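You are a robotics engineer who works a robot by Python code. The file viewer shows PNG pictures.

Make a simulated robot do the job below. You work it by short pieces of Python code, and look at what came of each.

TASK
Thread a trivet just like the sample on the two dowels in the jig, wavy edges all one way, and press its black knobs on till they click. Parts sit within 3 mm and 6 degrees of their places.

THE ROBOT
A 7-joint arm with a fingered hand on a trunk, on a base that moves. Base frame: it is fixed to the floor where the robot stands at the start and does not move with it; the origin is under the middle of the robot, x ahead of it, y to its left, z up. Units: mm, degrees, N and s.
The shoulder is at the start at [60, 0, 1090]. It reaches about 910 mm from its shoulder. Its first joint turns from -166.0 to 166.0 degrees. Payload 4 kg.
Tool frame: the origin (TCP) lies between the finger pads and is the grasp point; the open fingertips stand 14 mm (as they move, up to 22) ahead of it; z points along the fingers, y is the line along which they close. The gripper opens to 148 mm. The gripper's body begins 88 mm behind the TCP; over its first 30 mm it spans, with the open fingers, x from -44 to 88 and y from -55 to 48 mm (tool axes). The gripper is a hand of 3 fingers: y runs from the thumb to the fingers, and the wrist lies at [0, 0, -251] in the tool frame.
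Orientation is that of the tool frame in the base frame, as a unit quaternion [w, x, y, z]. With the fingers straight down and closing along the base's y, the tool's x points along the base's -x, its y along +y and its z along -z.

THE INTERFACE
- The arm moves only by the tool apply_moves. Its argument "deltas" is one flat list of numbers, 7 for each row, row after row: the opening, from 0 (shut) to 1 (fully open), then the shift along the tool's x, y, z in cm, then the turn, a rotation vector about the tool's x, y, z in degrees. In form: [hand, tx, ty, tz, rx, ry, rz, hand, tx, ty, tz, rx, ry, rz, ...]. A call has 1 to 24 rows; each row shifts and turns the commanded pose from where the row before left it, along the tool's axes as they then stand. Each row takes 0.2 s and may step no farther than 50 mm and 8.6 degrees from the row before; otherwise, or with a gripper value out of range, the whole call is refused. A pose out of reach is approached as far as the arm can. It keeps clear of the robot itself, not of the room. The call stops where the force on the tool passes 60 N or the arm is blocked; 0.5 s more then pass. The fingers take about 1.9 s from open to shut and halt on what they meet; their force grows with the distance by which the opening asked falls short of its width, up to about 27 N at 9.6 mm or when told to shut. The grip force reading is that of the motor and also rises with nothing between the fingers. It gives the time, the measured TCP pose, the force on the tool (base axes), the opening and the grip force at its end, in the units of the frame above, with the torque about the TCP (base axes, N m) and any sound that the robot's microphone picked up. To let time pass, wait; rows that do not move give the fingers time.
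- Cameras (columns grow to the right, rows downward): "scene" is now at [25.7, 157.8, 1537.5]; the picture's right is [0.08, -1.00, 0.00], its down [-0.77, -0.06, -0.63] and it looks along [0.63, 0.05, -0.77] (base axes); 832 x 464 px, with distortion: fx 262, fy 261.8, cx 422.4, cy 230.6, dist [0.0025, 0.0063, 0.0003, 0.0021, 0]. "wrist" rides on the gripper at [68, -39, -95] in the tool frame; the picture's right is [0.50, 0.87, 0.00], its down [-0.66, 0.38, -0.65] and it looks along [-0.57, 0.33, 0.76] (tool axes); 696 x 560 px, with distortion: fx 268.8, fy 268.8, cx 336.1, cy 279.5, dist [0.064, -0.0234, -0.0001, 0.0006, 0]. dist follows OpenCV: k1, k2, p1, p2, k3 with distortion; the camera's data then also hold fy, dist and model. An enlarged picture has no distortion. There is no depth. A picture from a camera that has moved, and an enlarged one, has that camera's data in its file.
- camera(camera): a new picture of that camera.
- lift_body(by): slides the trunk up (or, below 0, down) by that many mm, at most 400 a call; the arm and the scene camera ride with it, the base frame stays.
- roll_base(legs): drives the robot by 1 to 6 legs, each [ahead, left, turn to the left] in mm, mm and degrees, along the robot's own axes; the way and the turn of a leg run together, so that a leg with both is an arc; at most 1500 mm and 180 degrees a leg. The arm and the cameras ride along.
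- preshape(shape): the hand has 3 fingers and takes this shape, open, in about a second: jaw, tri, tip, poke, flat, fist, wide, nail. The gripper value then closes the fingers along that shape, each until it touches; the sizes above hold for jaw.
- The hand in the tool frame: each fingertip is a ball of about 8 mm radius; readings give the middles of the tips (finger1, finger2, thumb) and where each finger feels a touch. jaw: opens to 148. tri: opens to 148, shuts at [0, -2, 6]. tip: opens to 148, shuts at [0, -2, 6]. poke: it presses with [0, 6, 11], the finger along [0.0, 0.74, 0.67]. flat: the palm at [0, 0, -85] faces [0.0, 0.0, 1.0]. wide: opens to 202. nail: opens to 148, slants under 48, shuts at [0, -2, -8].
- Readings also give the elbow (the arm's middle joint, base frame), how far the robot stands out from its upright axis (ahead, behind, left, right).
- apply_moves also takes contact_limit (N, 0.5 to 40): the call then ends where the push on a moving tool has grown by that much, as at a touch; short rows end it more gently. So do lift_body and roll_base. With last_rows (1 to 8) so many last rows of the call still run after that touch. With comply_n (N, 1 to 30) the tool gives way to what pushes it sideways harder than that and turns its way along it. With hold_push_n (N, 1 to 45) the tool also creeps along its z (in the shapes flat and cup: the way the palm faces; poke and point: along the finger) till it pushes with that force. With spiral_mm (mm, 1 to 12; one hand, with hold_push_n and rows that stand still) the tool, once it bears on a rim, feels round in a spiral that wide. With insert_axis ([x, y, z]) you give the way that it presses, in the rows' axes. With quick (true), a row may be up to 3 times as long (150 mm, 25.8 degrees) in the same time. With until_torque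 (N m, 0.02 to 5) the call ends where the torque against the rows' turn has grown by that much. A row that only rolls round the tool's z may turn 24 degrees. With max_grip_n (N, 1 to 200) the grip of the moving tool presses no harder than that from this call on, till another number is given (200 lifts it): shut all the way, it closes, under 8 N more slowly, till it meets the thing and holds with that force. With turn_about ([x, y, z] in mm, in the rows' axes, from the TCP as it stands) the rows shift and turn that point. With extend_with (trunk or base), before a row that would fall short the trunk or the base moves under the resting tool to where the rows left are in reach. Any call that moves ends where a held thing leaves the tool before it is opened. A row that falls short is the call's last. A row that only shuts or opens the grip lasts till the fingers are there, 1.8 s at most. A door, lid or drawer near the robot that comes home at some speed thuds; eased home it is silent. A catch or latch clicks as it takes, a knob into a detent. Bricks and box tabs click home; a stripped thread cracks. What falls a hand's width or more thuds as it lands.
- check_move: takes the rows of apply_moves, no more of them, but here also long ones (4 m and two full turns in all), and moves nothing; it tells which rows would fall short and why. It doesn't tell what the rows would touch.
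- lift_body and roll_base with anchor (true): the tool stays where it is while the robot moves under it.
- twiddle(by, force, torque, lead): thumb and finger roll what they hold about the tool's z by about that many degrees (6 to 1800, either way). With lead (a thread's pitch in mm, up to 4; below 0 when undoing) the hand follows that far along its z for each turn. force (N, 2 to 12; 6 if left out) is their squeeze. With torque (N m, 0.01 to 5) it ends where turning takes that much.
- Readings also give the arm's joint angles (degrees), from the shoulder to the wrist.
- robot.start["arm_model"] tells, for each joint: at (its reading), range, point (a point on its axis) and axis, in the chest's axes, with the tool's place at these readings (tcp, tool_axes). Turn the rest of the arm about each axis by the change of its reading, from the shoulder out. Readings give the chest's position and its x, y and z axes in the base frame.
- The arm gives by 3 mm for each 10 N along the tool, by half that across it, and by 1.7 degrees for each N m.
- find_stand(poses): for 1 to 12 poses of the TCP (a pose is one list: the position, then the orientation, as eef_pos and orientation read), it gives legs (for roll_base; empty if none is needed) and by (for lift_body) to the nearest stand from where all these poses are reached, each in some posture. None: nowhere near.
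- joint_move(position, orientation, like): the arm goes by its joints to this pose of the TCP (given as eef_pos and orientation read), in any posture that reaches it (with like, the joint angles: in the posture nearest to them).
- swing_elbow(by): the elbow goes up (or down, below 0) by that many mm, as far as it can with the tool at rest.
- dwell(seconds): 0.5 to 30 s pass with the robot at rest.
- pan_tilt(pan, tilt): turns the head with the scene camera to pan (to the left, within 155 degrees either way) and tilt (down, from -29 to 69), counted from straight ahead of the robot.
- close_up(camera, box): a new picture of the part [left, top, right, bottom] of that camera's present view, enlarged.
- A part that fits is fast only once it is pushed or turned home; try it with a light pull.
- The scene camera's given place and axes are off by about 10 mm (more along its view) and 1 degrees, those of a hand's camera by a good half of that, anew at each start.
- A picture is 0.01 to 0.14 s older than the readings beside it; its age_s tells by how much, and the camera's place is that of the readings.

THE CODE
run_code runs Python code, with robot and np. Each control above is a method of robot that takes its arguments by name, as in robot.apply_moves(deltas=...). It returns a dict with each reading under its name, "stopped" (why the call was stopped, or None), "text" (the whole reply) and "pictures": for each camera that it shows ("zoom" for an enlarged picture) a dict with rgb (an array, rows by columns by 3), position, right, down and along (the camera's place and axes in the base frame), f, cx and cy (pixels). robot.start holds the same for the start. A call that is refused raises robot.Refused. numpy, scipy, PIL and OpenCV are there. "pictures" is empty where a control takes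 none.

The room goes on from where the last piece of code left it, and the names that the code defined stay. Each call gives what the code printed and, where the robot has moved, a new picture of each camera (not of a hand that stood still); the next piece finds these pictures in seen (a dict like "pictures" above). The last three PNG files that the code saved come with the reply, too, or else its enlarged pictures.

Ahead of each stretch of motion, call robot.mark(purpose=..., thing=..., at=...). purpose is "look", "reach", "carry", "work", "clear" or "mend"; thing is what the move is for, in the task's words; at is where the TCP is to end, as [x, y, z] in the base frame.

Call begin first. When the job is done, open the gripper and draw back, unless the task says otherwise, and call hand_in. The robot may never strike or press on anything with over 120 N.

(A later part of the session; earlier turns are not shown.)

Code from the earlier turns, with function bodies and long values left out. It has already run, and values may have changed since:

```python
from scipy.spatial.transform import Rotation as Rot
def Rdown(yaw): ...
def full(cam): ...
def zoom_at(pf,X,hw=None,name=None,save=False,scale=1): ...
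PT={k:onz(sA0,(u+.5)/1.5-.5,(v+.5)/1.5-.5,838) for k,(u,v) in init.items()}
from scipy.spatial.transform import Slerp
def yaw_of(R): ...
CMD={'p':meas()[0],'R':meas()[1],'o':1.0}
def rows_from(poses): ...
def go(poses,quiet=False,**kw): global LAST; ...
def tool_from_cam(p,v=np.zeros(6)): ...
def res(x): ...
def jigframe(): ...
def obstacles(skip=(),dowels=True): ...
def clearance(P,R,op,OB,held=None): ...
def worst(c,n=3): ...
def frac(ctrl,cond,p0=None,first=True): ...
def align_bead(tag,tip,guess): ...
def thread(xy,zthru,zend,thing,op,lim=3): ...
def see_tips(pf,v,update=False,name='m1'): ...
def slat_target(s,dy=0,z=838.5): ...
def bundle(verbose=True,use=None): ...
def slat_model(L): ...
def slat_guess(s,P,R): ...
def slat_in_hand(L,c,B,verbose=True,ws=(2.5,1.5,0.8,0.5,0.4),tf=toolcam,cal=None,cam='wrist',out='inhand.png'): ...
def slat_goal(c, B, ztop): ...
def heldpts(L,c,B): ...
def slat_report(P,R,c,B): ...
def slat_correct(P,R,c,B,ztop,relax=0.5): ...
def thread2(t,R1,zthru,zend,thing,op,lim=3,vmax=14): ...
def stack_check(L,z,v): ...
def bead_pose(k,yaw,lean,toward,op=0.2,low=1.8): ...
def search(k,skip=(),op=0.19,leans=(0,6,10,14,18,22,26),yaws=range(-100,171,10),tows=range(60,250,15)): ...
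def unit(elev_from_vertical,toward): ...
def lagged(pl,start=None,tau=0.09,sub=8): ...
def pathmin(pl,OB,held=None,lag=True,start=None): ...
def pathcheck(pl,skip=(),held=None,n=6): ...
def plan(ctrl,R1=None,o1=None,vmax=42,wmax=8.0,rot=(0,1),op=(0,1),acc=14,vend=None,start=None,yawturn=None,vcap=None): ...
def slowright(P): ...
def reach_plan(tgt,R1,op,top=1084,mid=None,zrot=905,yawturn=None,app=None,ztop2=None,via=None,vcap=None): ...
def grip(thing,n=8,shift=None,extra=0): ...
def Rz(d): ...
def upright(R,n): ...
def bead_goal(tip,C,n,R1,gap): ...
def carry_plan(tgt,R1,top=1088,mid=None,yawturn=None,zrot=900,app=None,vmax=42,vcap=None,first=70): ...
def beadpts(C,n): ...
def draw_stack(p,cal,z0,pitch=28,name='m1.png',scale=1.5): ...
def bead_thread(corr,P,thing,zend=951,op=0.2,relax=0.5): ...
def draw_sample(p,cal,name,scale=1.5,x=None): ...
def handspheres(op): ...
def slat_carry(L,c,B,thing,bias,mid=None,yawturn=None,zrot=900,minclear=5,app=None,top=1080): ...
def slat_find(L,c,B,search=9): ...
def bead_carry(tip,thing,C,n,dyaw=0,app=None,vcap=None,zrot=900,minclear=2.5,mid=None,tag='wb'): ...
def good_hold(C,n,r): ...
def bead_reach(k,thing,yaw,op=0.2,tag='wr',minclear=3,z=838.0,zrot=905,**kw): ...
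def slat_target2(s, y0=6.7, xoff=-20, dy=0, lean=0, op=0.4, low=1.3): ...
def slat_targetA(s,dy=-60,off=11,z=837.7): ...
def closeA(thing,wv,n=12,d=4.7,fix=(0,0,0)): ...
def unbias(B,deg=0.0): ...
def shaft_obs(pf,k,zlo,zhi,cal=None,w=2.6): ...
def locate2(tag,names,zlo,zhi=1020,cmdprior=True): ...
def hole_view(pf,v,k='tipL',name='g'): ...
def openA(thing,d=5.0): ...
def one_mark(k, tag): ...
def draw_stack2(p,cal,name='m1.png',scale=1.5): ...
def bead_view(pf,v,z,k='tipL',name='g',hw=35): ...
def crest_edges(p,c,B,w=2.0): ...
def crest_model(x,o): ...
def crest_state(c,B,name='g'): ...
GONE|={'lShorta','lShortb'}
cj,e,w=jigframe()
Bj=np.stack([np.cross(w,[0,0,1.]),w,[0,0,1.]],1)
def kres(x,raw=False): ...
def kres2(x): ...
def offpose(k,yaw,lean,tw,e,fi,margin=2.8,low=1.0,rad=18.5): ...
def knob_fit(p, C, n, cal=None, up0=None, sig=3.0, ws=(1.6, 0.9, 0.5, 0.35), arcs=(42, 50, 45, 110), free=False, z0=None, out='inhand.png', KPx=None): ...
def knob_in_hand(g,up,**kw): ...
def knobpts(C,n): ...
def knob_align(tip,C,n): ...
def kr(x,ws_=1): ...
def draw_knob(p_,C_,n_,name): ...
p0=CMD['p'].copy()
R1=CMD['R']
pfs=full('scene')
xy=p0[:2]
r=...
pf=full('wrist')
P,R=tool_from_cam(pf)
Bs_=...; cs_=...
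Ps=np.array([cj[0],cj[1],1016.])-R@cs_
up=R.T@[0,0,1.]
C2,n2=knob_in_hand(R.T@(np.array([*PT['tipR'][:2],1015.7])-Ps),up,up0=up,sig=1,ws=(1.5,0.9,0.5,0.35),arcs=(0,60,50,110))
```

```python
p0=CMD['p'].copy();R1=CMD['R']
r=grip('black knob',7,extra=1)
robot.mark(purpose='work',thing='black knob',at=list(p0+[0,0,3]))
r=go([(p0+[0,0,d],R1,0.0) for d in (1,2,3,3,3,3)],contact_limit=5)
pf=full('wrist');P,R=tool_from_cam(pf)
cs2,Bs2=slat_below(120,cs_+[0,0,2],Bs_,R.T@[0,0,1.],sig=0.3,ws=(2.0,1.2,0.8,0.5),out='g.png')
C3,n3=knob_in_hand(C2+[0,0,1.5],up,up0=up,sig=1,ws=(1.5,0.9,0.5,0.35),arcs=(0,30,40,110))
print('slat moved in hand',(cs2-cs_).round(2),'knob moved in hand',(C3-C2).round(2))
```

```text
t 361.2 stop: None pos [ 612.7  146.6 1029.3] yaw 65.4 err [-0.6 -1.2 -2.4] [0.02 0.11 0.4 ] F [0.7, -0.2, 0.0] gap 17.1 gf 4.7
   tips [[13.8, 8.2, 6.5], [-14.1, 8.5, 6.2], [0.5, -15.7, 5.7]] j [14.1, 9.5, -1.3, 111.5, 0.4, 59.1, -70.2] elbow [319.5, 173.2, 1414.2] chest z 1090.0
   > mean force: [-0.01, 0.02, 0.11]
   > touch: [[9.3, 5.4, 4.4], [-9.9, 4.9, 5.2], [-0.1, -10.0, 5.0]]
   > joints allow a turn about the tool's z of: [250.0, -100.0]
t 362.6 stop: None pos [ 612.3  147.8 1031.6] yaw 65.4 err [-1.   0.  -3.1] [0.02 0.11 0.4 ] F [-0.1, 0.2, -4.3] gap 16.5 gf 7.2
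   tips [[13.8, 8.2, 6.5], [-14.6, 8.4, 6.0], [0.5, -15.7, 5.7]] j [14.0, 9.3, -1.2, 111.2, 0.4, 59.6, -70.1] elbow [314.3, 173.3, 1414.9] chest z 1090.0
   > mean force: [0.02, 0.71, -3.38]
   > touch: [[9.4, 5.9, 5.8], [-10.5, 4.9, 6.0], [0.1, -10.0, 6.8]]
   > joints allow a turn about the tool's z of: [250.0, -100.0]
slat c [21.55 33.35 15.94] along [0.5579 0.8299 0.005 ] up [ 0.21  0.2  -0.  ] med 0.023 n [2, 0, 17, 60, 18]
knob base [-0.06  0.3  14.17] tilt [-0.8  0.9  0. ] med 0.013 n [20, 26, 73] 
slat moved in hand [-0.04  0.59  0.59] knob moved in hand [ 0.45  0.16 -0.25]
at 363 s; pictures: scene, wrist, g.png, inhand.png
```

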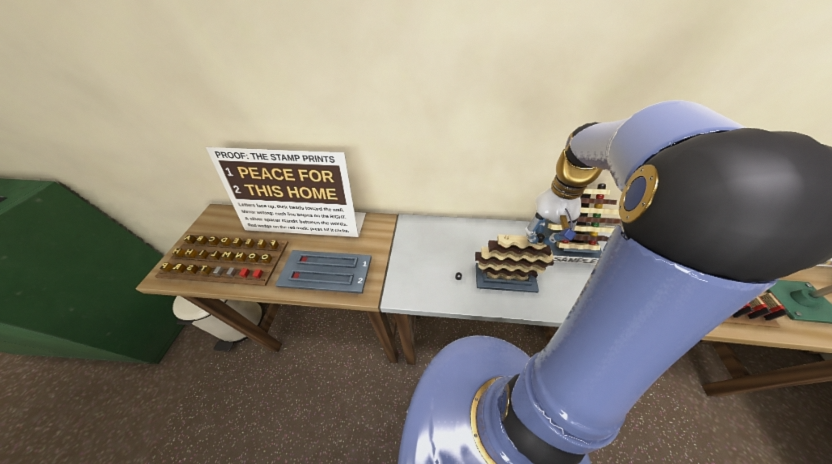

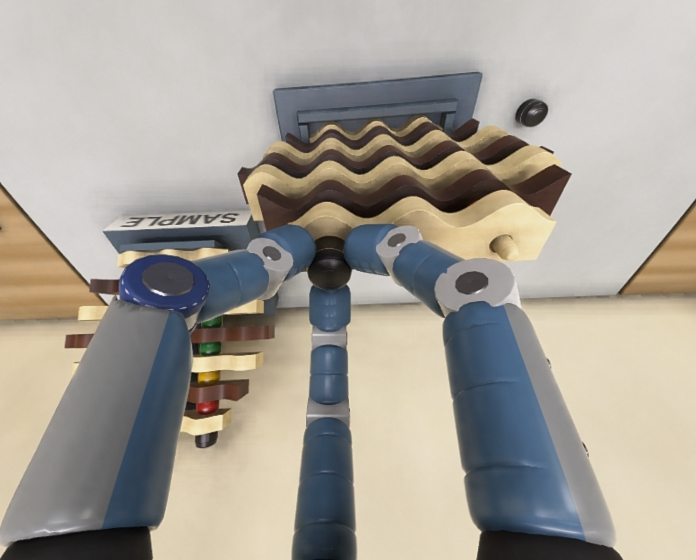

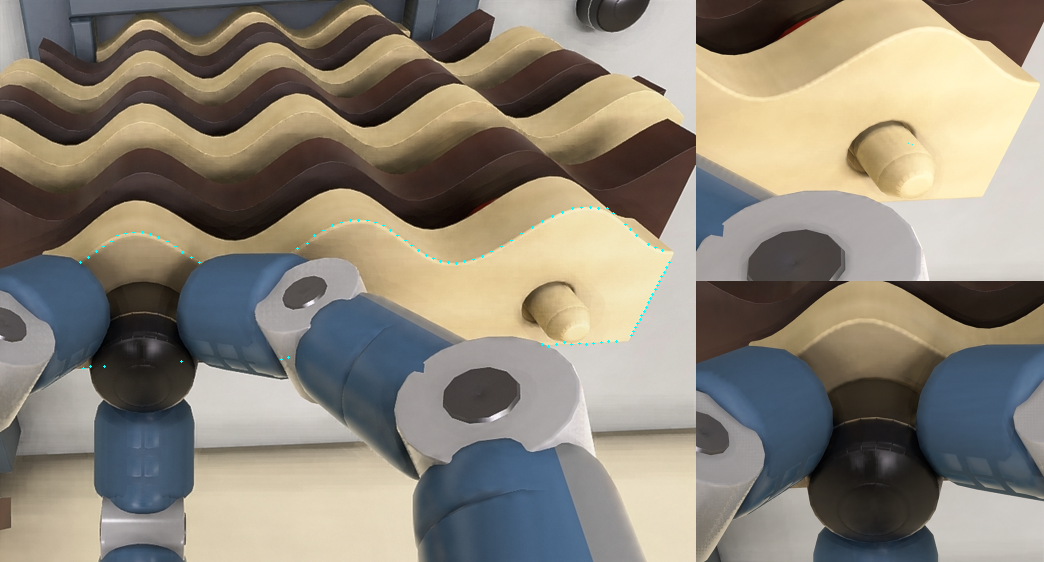

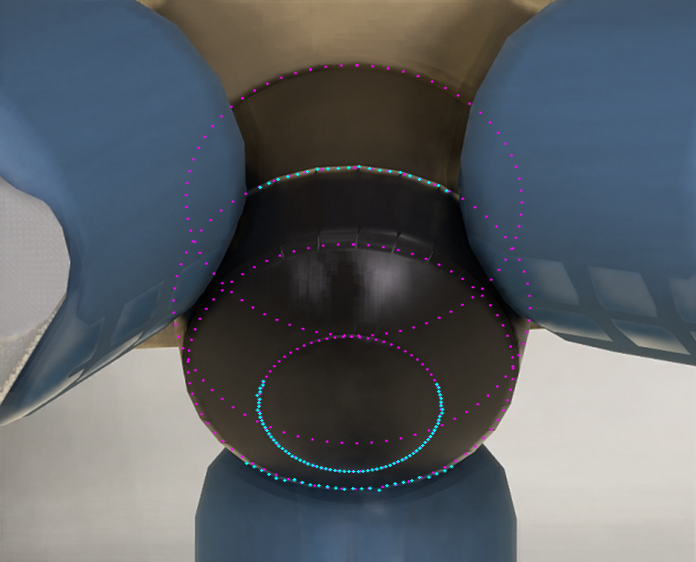

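```python
R1=CMD['R'];p1=CMD['p']-[0,0,2.5]
robot.mark(purpose='clear',thing='black knob',at=list(p1))
r=go([(p1,R1,0.0),(p1,R1,0.22)])
PT['k1']=np.array([*PT['tipR'][:2],1034.0]);GONE.discard('k1')
OFF=np.array([0.0,0.0,1.0])
OB=obstacles(['k2'])
for yaw in (26,28,30):
  for lean,e in((2,12),(2.5,11.5),(3,11)):
    P1,R2,op,h=offpose('k2',yaw,lean,110,e,1)
    print(yaw,lean,e,round(op,3),h.round(1),worst(clearance(P1,R2,op,OB),3),worst(clearance(P1+unit(8,115)*22,R2,op,OB),1))
```

```text
t 363.9 stop: None pos [ 613.1  147.7 1030.4] yaw 65.4 err [-0.2 -0.1 -1.8] [0.02 0.11 0.4 ] F [0.7, -0.1, -0.6] gap 30.7 gf 0.1
   tips [[20.5, 11.8, 6.2], [-20.9, 11.6, 5.9], [-0.7, -24.3, 5.4]] j [14.0, 9.5, -1.2, 111.3, 0.4, 59.2, -70.1] elbow [318.6, 171.7, 1417.3] chest z 1090.1
   > joints allow a turn about the tool's z of: [250.0, -100.0]
26 2 12 0.342 [ 9.  11.  10.2] [('fing-stack', 6.2), ('palm-stack', 6.3), ('fing-jig', 25.4)] [('fing-stack', 4.6)]
26 2.5 11.5 0.335 [ 9.  11.5 10.5] [('fing-stack', 6.5), ('palm-stack', 6.7), ('fing-jig', 25.7)] [('fing-stack', 5.0)]
26 3 11 0.328 [ 9.  11.9 10.7] [('fing-stack', 6.9), ('palm-stack', 7.1), ('fing-jig', 26.1)] [('fing-stack', 5.3)]
28 2 12 0.342 [ 9.  11.  10.2] [('palm-stack', 5.8), ('fing-stack', 7.1), ('fing-jig', 26.1)] [('fing-stack', 5.9)]
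28 2.5 11.5 0.335 [ 9.  11.5 10.5] [('palm-stack', 6.3), ('fing-stack', 7.5), ('fing-jig', 26.5)] [('fing-stack', 6.2)]
28 3 11 0.328 [ 9.  11.9 10.8] [('palm-stack', 6.7), ('fing-stack', 7.9), ('fing-jig', 26.8)] [('fing-stack', 6.6)]
30 2 12 0.342 [ 9.  11.  10.3] [('palm-stack', 5.3), ('fing-stack', 8.0), ('fing-jig', 26.9)] [('fing-stack', 7.2)]
30 2.5 11.5 0.335 [ 9.  11.4 10.6] [('palm-stack', 5.8), ('fing-stack', 8.4), ('fing-jig', 27.3)] [('fing-stack', 7.6)]
30 3 11 0.328 [ 9.  11.9 10.9] [('palm-stack', 6.2), ('fing-stack', 8.9), ('fing-jig', 27.6)] [('fing-stack', 7.9)]
at 364 s; pictures: scene, wrist
```

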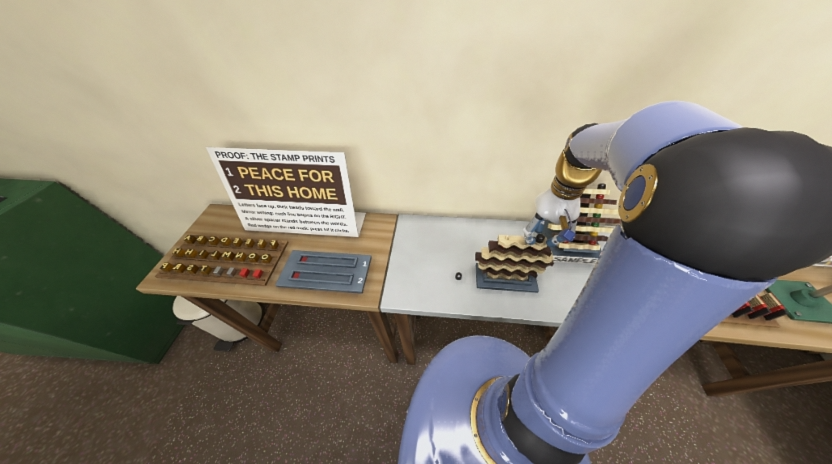

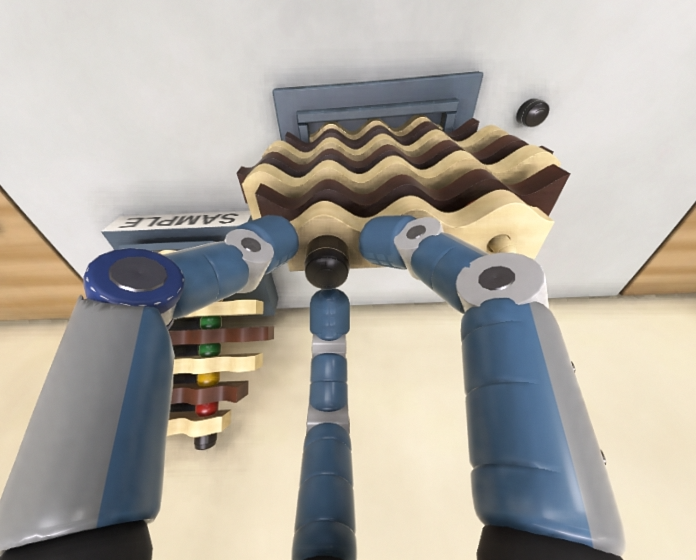

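```python
PK,RK,OPK,h=offpose('k2',28,2.5,110,11.5,1)
app=unit(10,125);hov=PK+app*22;p0=CMD['p']
ctrl=[[p0[0],p0[1],1066],[p0[0]-3,p0[1]+15,1098],hov+app*215+[0,0,18],hov+app*70,hov+OFF]
a=frac(ctrl,lambda P:P[:,2]>1056);b_=frac(ctrl,lambda P:P[:,2]>985,first=False)
pl=plan(ctrl,RK,OPK,rot=(a,b_),op=(a,b_),vend=6,vcap=lambda P:np.where(P[:,2]<990,28.,42.))
b=pathcheck(pl,['k2'],n=8)
txt=robot.check_move(deltas=rows_from(pl))['text'];print(txt)
if min(x[0] for k,x in b.items() if not 1025<int(x[1].strip('~z'))<1045)>4 and 'every row is in reach' in txt:
    robot.mark(purpose='reach',thing='black knob',at=list(PK))
    r=go(pl)
    pf=full('wrist');P,R=tool_from_cam(pf);up=R.T@[0,0,1.]
    g=R.T@(np.array([*PT['k2'][:2],822.5])-P)
    C2,n2=knob_in_hand(g,up,up0=up,sig=0.3,ws=(2.5,1.5,0.9,0.5,0.35),arcs=(60,70,50,110))
    print('knob - tcp',(R@C2).round(2),'planned',(np.array([*PT['k2'][:2],822.5])-hov).round(2),'given tcp - hover',(P-hov).round(2))
```

```text
17 rows; clearance [('fing-stack', 2.2, '~z1032'), ('fing-k1', 5.0, '~z1032'), ('palm-stack', 19.1, 'z861'), ('fing-jig', 40.5, 'z861'), ('wrist-stack', 49.0, 'z861'), ('fing-dowel', 50.8, '~z1087'), ('palm-k1', 82.7, '~z1032'), ('cam-k1', 104.5, '~z1032')]
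every row is in reach
fingertips at the last pose, as now bent (base frame): [[563.0, 359.0, 853.0], [582.0, 323.0, 855.0], [541.0, 325.0, 854.0]]
t 367.7 stop: None pos [560.7 336.5 857.8] yaw 28.0 err [-1.2  0.  -3.7] [-0.17  0.23 -0.01] F [0.3, 0.9, -0.3] gap 46.8 gf 0.0
   tips [[27.9, 16.1, 5.8], [-27.5, 16.7, 6.0], [0.7, -32.3, 6.1]] j [-8.8, 26.8, 8.7, 124.2, -12.8, 30.4, 10.5] elbow [398.6, 241.7, 1372.9] chest z 1090.1
   > joints allow a turn about the tool's z of: [230.0, -230.0]
knob base [-11.96   7.07  38.65] tilt [-0.2  0.1  0. ] med 0.025 n [40, 46, 33, 72] 
knob - tcp [ 12.24  -8.84 -38.2 ] planned [ 12.04  -9.46 -37.99] given tcp - hover [ 0.33 -0.89 -2.04]
at 368 s; pictures: scene, wrist, inhand.png
```

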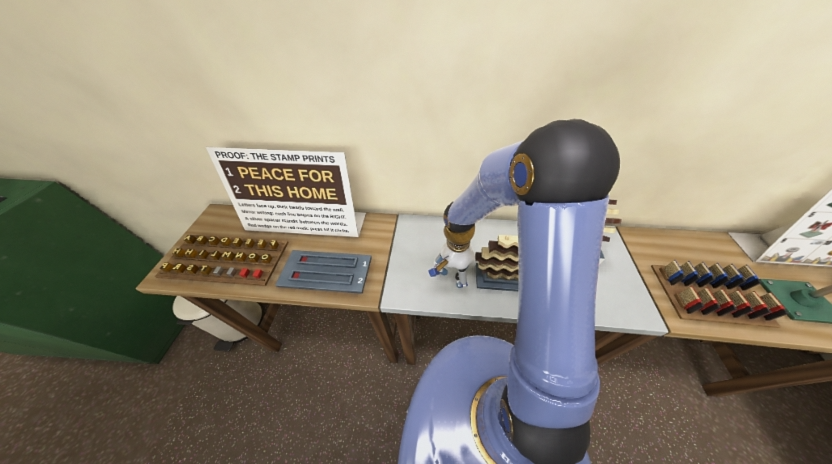

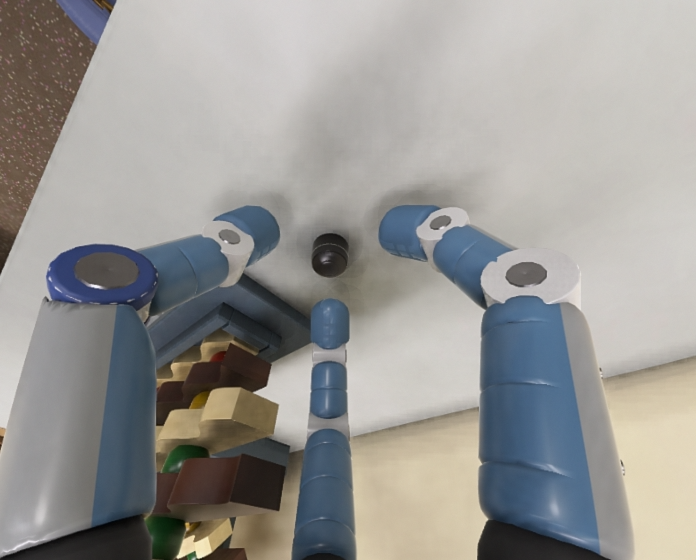

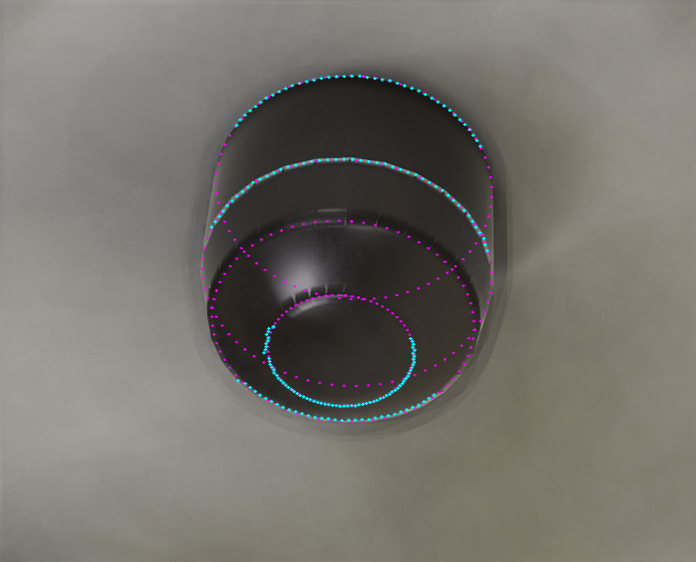

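```python
p0=CMD['p'].copy();t=p0+(PK-hov)+[0.3,0.6,0.9]
robot.mark(purpose='reach',thing='black knob',at=list(PK))
r=go([(p0+(t-p0)*s,RK,OPK) for s in (0.22,0.45,0.68,0.87,1)],contact_limit=4)
pf=full('wrist');P,R=tool_from_cam(pf);up=R.T@[0,0,1.]
C2,n2=knob_in_hand(C2-R.T@(t-p0),up,up0=up,sig=0.3,ws=(2.5,1.5,0.9,0.5,0.35),arcs=(60,70,50,110))
print('knob - tcp',(R@C2).round(2),'planned',(np.array([*PT['k2'][:2],822.5])-PK).round(2),'given tcp - wanted',(P-PK).round(2))
q=C2+n2*10;print('at tip height in tool',q.round(2),'bearing',np.degrees(np.arctan2(q[1],q[0])).round(1))
```

```text
t 369.1 stop: None pos [564.4 334.  838.3] yaw 28.0 err [-0.   0.1 -2.4] [-0.17  0.23 -0.01] F [0.2, 1.4, -0.5] gap 46.8 gf 0.1
   tips [[27.9, 16.1, 5.8], [-27.5, 16.7, 6.0], [0.7, -32.3, 6.1]] j [-9.3, 30.1, 7.6, 124.0, -13.9, 27.3, 11.0] elbow [412.0, 249.7, 1363.0] chest z 1090.1
   > joints allow a turn about the tool's z of: [230.0, -230.0]
knob base [-9.21  5.49 17.41] tilt [ 0.1 -0.  -0. ] med 0.021 n [40, 46, 33, 70] 
knob - tcp [  9.35  -6.27 -17.07] planned [  9.84  -6.34 -16.32] given tcp - wanted [ 0.38 -0.13  0.54]
at tip height in tool [-9.6   5.38  7.41] bearing 150.7
at 369 s; pictures: scene, wrist, inhand.png
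```

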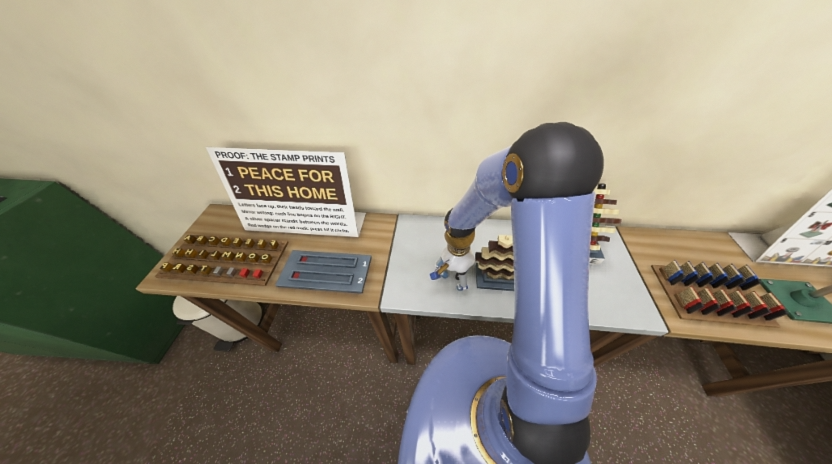

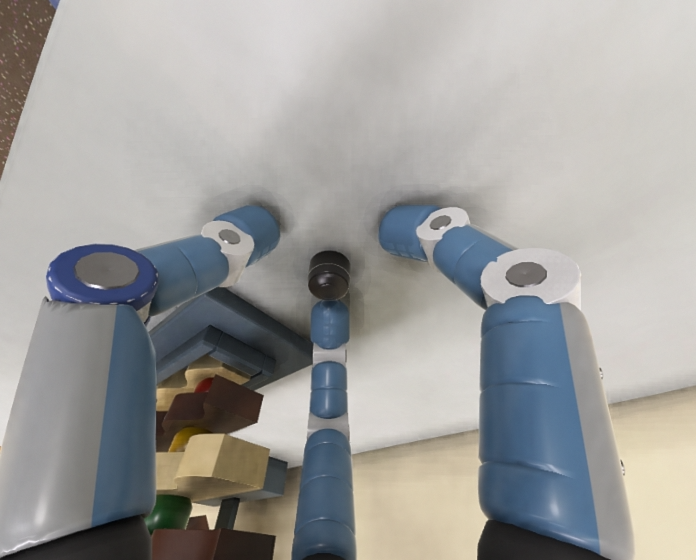

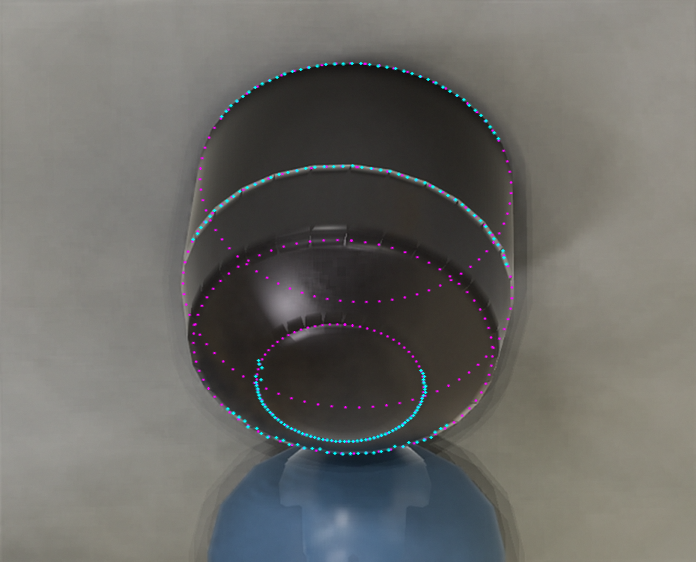

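```python
p0=CMD['p'].copy()
robot.mark(purpose='reach',thing='black knob',at=list(p0-[0,0,1.7]))
r=go([(p0-[0,0,d],RK,o) for d,o in((0.7,0.30),(1.2,0.25),(1.7,0.20),(1.7,0.17),(1.7,0.0),(1.7,0.0),(1.7,0.0))],max_grip_n=7)
GONE.add('k2')
C,n=knob_in_hand([0,0,14.8],up,up0=up,sig=2,ws=(2.5,1.5,0.9,0.5,0.35))
```

```text
t 372.1 stop: None pos [564.7 334.4 838. ] yaw 28.0 err [ 0.3  0.5 -1. ] [-0.13  0.07 -0.01] F [1.1, -0.7, 0.3] gap 21.0 gf 6.2
   tips [[13.3, 7.9, 4.7], [-12.7, 7.9, 5.7], [-0.6, -17.1, 4.2]] j [-9.4, 30.2, 7.5, 124.0, -13.9, 27.2, 11.1] elbow [414.3, 253.6, 1361.4] chest z 1090.1
   > mean force: [-0.05, -0.25, 0.41]
   > touch: [[7.5, 4.6, 5.9], [-9.0, 5.3, 5.5], [0.3, -11.2, 6.2]]
   > joints allow a turn about the tool's z of: [230.0, -230.0]
knob base [ 0.55 -0.42 16.15] tilt [-0.8 -0.9  0.1] med 0.025 n [28, 24, 30, 72]
at 372 s; pictures: scene, wrist, inhand.png
```

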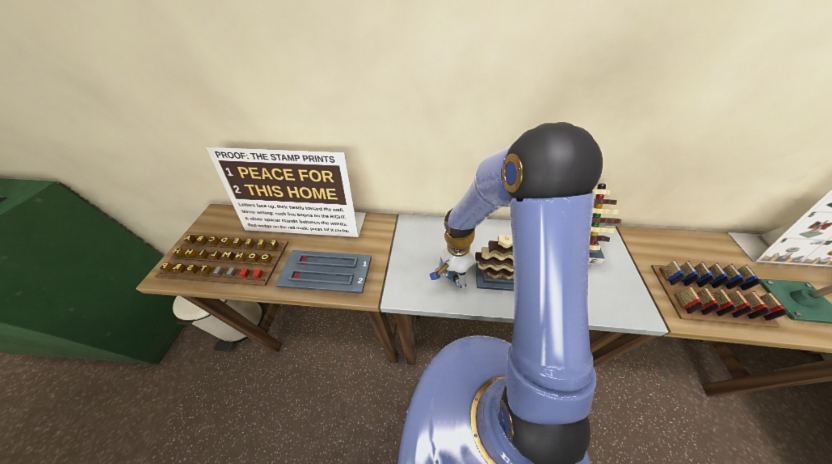

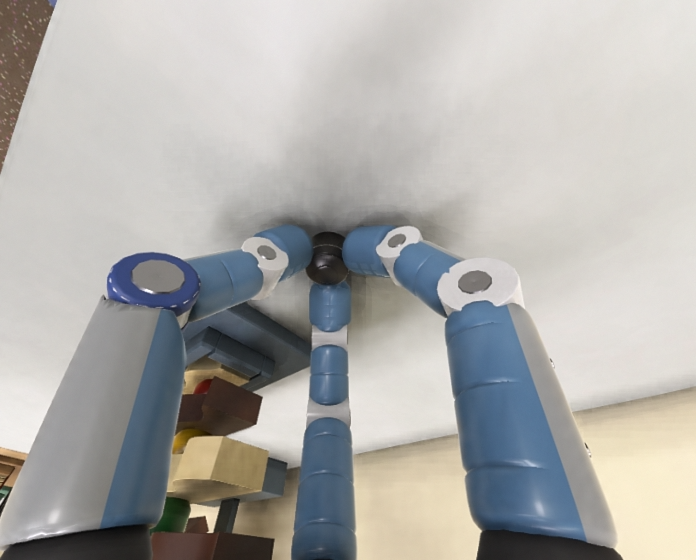

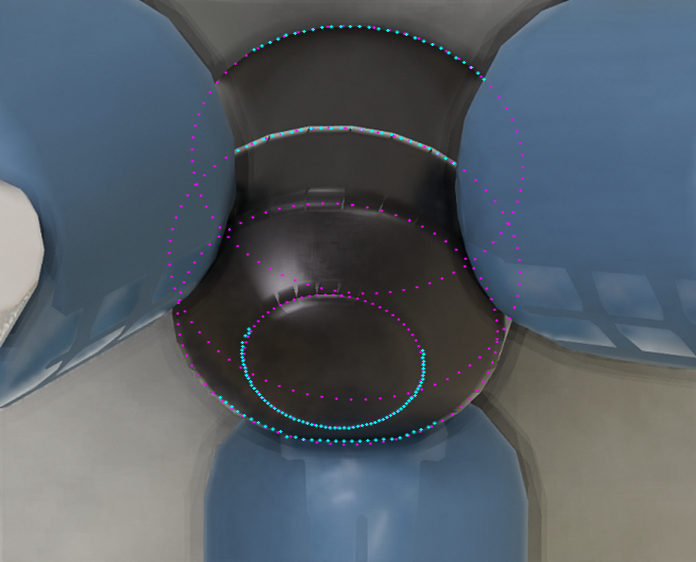

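```python
p0=CMD['p'].copy()
robot.mark(purpose='carry',thing='black knob',at=[*PT['tipL'][:2],1032])
r=go([(p0+app*d,RK,0.0) for d in (1.5,4,8,13,18)])
if not r['stopped']:
    C,n=knob_in_hand(C,n,up0=up,sig=3,ws=(1.5,0.9,0.5,0.35))
```

```text
t 373.5 stop: None pos [562.4 335.8 854.6] yaw 28.0 err [-0.2 -0.7 -2.1] [-0.13  0.07 -0.01] F [-1.2, 0.3, 0.7] gap 21.0 gf 6.4
   tips [[13.3, 7.9, 4.7], [-12.7, 7.9, 5.7], [-0.6, -17.1, 4.2]] j [-8.9, 27.4, 8.4, 124.2, -13.0, 29.7, 10.5] elbow [399.0, 245.5, 1370.9] chest z 1090.1
   > touch: [[8.6, 4.9, 5.4], [-8.9, 4.8, 5.6], [-0.1, -11.1, 6.5]]
   > joints allow a turn about the tool's z of: [230.0, -230.0]
knob base [ 0.53 -0.45 16.2 ] tilt [-0.7 -1.1  0.1] med 0.025 n [28, 24, 30, 73]
at 373 s; pictures: scene, wrist, inhand.png
```

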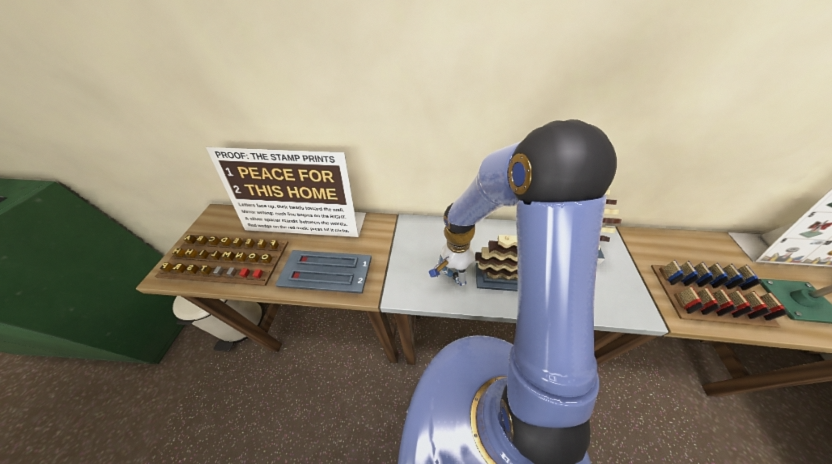

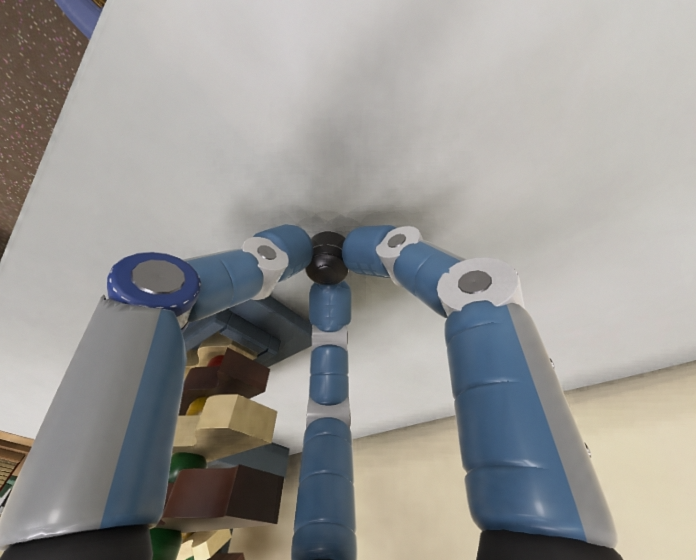

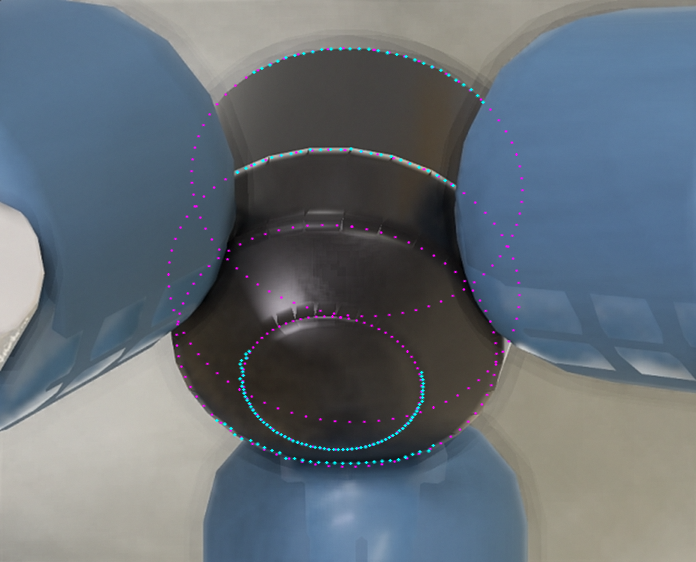

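```python
R1=Rz(40)@upright(CMD['R'],n);t=PT['tipL']+[0,0,21.5]-R1@C+[0.0,0,1.5];p0=CMD['p']
ctrl=[p0+app*70,p0+unit(6,115)*235,[t[0],t[1],1098],t]
a=frac(ctrl,lambda P:P[:,2]>985)
pl=plan(ctrl,R1,None,rot=(a,0.95),vend=5,acc=6,vmax=30)
b=pathcheck(pl,held=knobpts(C,n))
if min(x[0] for x in b.values())>5:
    robot.mark(purpose='carry',thing='black knob',at=[t[0],t[1],1032])
    r=go(pl)
    if not r['stopped']:
        corr,P,R,C,n=knob_align('tipL',C,n)
        cs_,Bs_=slat_below(120,R.T@(np.array([cj[0],cj[1],1016.])-P),R.T@Bj,R.T@[0,0,1.],sig=0.3,ws=(2.0,1.2,0.8,0.5),out='g.png')
        Ps=np.array([cj[0],cj[1],1016.])-R@cs_;print('tcp from slat',Ps.round(2),'given',P.round(2),'cmd',CMD['p'].round(2))
```

```text
17 rows; clearance [('fing-stack', 9.5, 'z858'), ('palm-stack', 15.3, '~z857'), ('held-dowel', 22.4, 'z1065'), ('fing-dowel', 25.3, 'z1065'), ('wrist-stack', 46.3, '~z857'), ('fing-jig', 47.4, '~z857')]
t 377.1 stop: None pos [ 602.   228.3 1063.9] yaw 68.1 err [ 0.8  0.7 -1.1] [ 0.14 -0.09  0.17] F [-0.7, -0.6, 0.0] gap 20.9 gf 7.3
   tips [[13.3, 7.9, 4.7], [-12.7, 7.9, 5.7], [-0.6, -17.1, 4.2]] j [6.0, 4.7, 5.0, 111.2, -3.8, 62.4, -56.7] elbow [291.3, 187.0, 1422.5] chest z 1090.1
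   > touch: [[8.5, 4.6, 5.6], [-9.2, 5.2, 6.5], [-0.1, -10.7, 6.1]]
   > joints allow a turn about the tool's z of: [230.0, -110.0]
knob base [ 0.48 -0.5  16.42] tilt [-0.4  0.2  0. ] med 0.020 n [28, 24, 30, 73] 
tipL seen-map [ 0.76 -1.7   0.  ] r 2.27 n 67
tipR seen-map [-1.42 -3.22  0.  ] r 2.19 n 53
corr [-0.77  0.07 -0.  ] gap 22.0 knob up [0.5 0.1] cmd-given [-1.53  1.71  0.79]
slat c [-17.64 -34.75  50.32] along [ 0.5132  0.8569 -0.048 ] up [-2.91 -1.46 -0.  ] med 0.032 n [2, 0, 54, 76, 34]
tcp from slat [ 602.48  228.21 1064.32] given [ 602.68  225.86 1064.25] cmd [ 601.16  227.57 1065.04]
at 377 s; pictures: scene, wrist, inhand.png, m1.png, g.png
```

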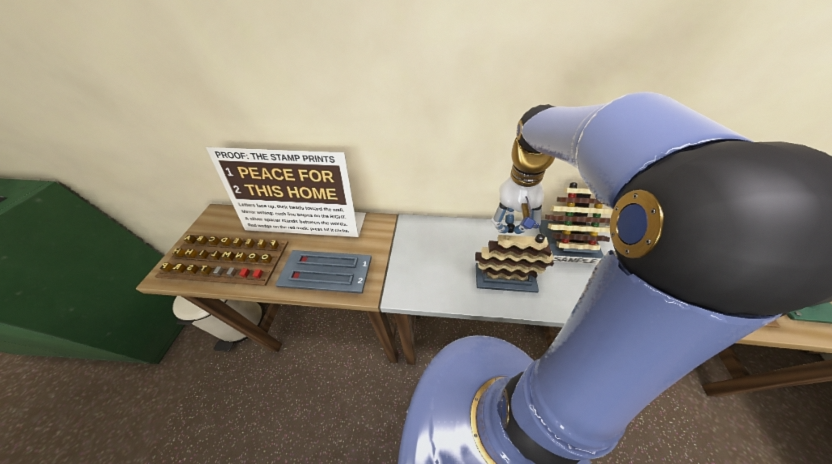

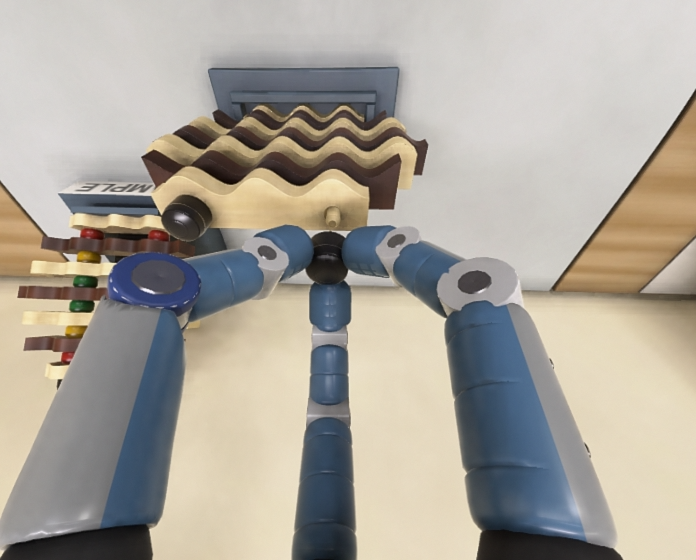

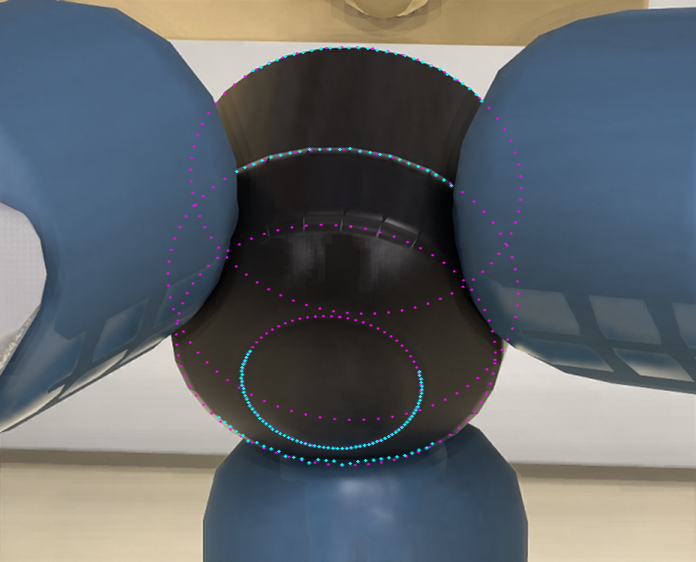

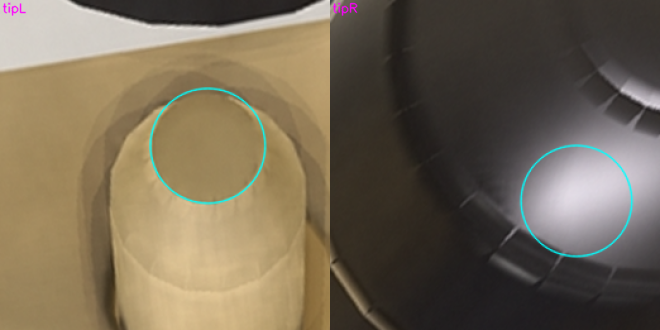

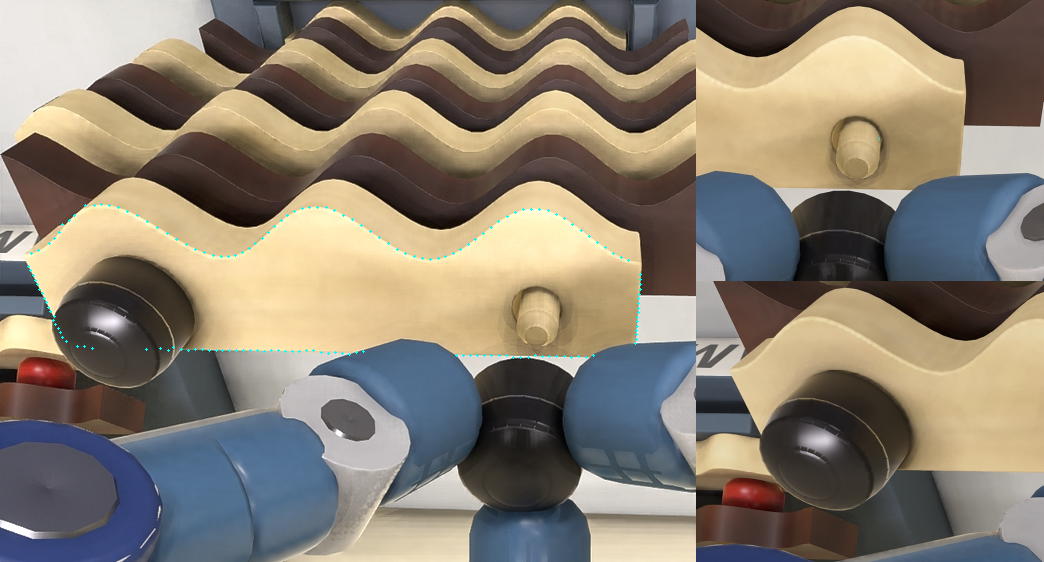

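```python
R1=CMD['R'];t=CMD['p']+[-0.7,0.0,0]
robot.mark(purpose='carry',thing='black knob',at=[t[0],t[1],1033.5])
zs=(1062,1057,1052,1048,1045,1042.5,1040,1037.5,1035.3,1033.8)
r=go([(np.array([t[0],t[1],z]),R1,0.0) for z in zs],contact_limit=3)
pf=full('wrist');P,R=tool_from_cam(pf);up=R.T@[0,0,1.]
cs_,Bs_=slat_below(120,R.T@(np.array([cj[0],cj[1],1016.])-P),R.T@Bj,up,sig=0.3,ws=(2.0,1.2,0.8,0.5),out='g.png')
Ps=np.array([cj[0],cj[1],1016.])-R@cs_;print('tcp from slat',Ps.round(2),'given',P.round(2),'cmd',CMD['p'].round(2))
C2,n2=knob_in_hand(C-[0,0,0.5],n,up0=up,sig=1,ws=(1.5,0.9,0.5,0.35),arcs=(0,30,40,110))
print('knob base',(Ps+R@C2).round(2))
```

```text
t 379.5 stop: None pos [ 602.5  227.8 1032.6] yaw 68.0 err [ 2.   0.2 -1.2] [ 0.03 -0.07  0.05] F [0.7, 0.2, 0.7] gap 20.8 gf 7.2
   tips [[13.3, 7.9, 4.7], [-12.7, 7.9, 5.7], [-0.6, -17.1, 4.2]] j [5.8, 6.5, 5.0, 114.7, -4.2, 57.1, -55.9] elbow [300.8, 186.4, 1419.2] chest z 1090.1
   > touch: [[7.1, 4.1, 5.7], [-8.9, 5.3, 6.4], [-0.5, -11.7, 5.9]]
   > joints allow a turn about the tool's z of: [230.0, -120.0]
slat c [-19.91 -35.71  19.96] along [ 0.5082  0.8595 -0.0551] up [-3.21 -1.77 -0.  ] med 0.055 n [2, 0, 3, 66, 12]
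tcp from slat [ 601.85  228.53 1033.95] given [ 601.52  227.76 1034.29] cmd [ 600.46  227.57 1033.8 ]
knob base [ 1.13 -0.98 15.92] tilt [-1.6  1.1  0.1] med 0.018 n [20, 26, 73] 
knob base [ 601.02  227.33 1018.03]
at 380 s; pictures: scene, wrist, g.png, inhand.png
```

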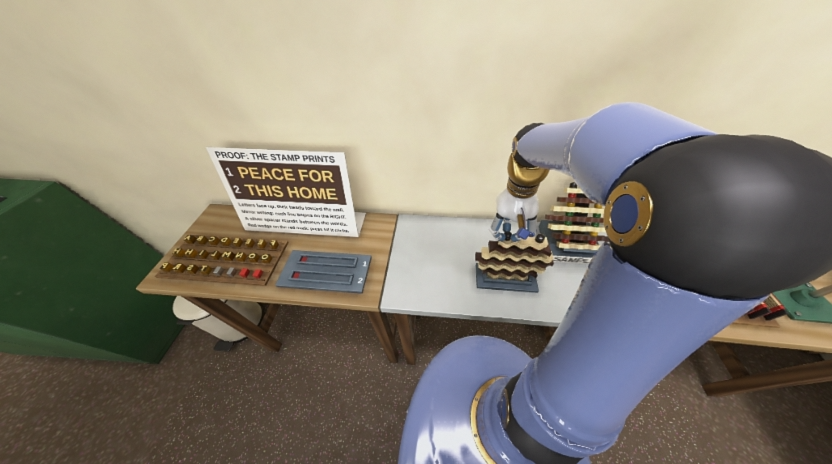

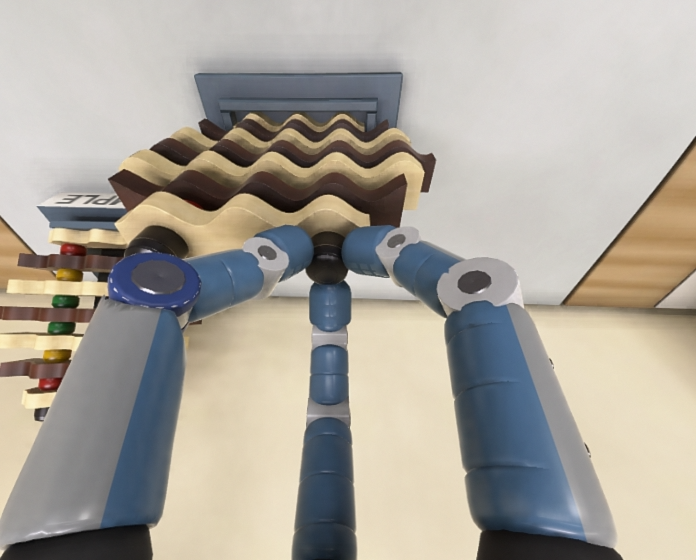

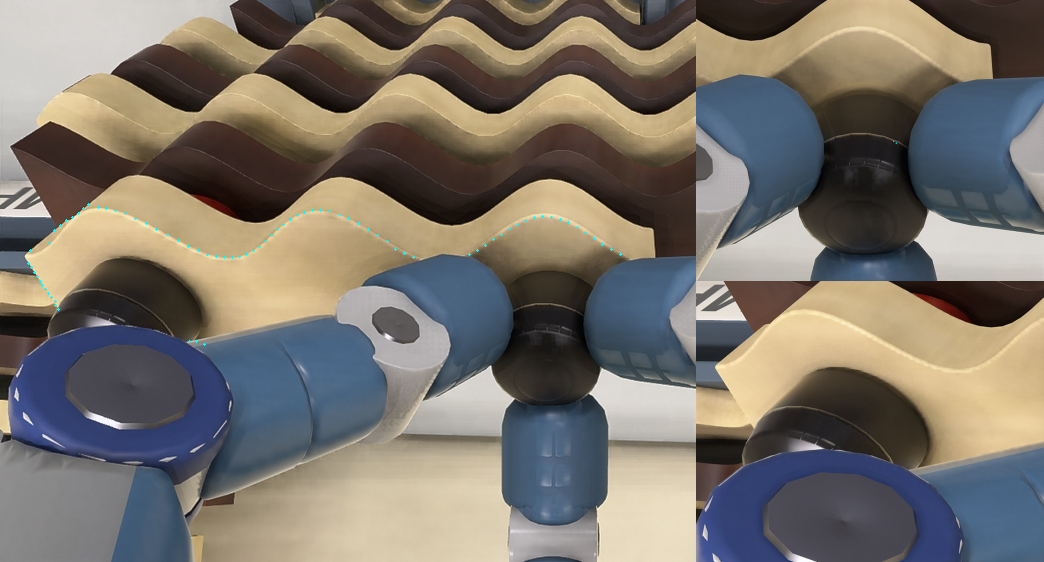

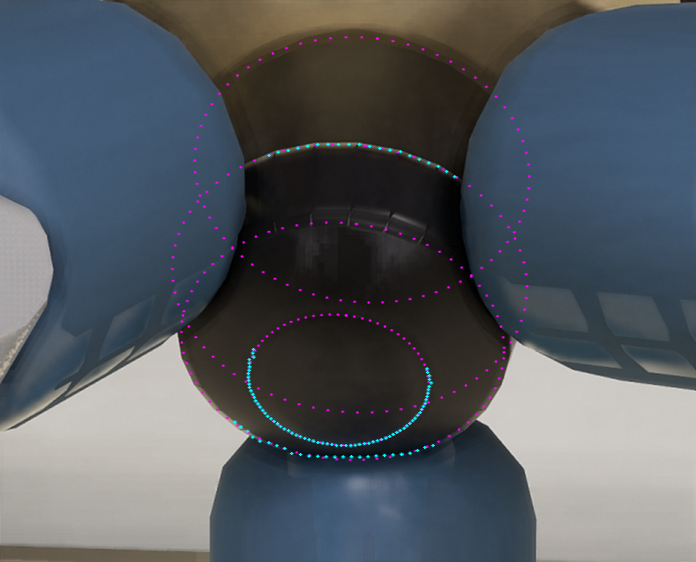

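```python
p0=CMD['p'].copy();R0=CMD['R'];R1=Rdown(yaw_of(R0));xy=p0[:2]+[-0.7,-1.1]
robot.mark(purpose='clear',thing='black knob',at=list(p0))
r=go([(p0,R0,0.2)],quiet=True)
robot.mark(purpose='reach',thing='black knob',at=[xy[0],xy[1],1052])
sl_=Slerp([0,1],Rot.from_matrix([R0,R1]))
r=go([(np.array([*(p0[:2]+(xy-p0[:2])*s),z]),sl_(s).as_matrix(),o) for s,z,o in((0.3,1038,0.2),(0.7,1046,0.2),(1,1052,0.17),(1,1053,0.08),(1,1053,0.0),(1,1052.3,0.0))],max_grip_n=20)
pf=full('wrist');P,R=tool_from_cam(pf);up=R.T@[0,0,1.]
cs_,Bs_=slat_below(120,R.T@(np.array([cj[0],cj[1],1016.])-P),R.T@Bj,up,sig=0.3,ws=(2.0,1.2,0.8,0.5),out='g.png')
Ps=np.array([cj[0],cj[1],1016.])-R@cs_;print('tcp from slat',Ps.round(2),'given',P.round(2),'cmd',CMD['p'].round(2))
pw=zoom_at(pf,[601,227,1028],hw=50,name='z1',save=True)
pfs=full('scene');zoom_at(pfs,[605,200,1030],hw=35,name='z2',save=True)
```

```text
t 383.9 stop: None pos [ 600.4  226.1 1051.7] yaw 68.1 err [ 0.6 -0.4 -0.6] [-0.11  0.02  0.12] F [0.0, -0.2, 0.3] gap 0.0 gf 19.4
   tips [[4.1, 3.7, 6.4], [-4.8, 3.9, 4.9], [0.4, -4.5, 6.0]] j [7.4, 6.3, 4.5, 111.5, -0.7, 62.2, -60.0] elbow [300.6, 182.7, 1421.0] chest z 1090.1
   > joints allow a turn about the tool's z of: [230.0, -110.0]
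slat c [-21.6  -34.57  36.34] along [ 5.167e-01  8.561e-01 -1.000e-04] up [ 0.08 -0.05 -0.  ] med 0.026 n [0, 0, 38, 76, 28]
tcp from slat [ 600.5   227.29 1052.3 ] given [ 601.26  225.69 1051.37] cmd [ 599.76  226.47 1052.3 ]
at 384 s; pictures: scene, wrist, g.png, z1.png, z2.png
```

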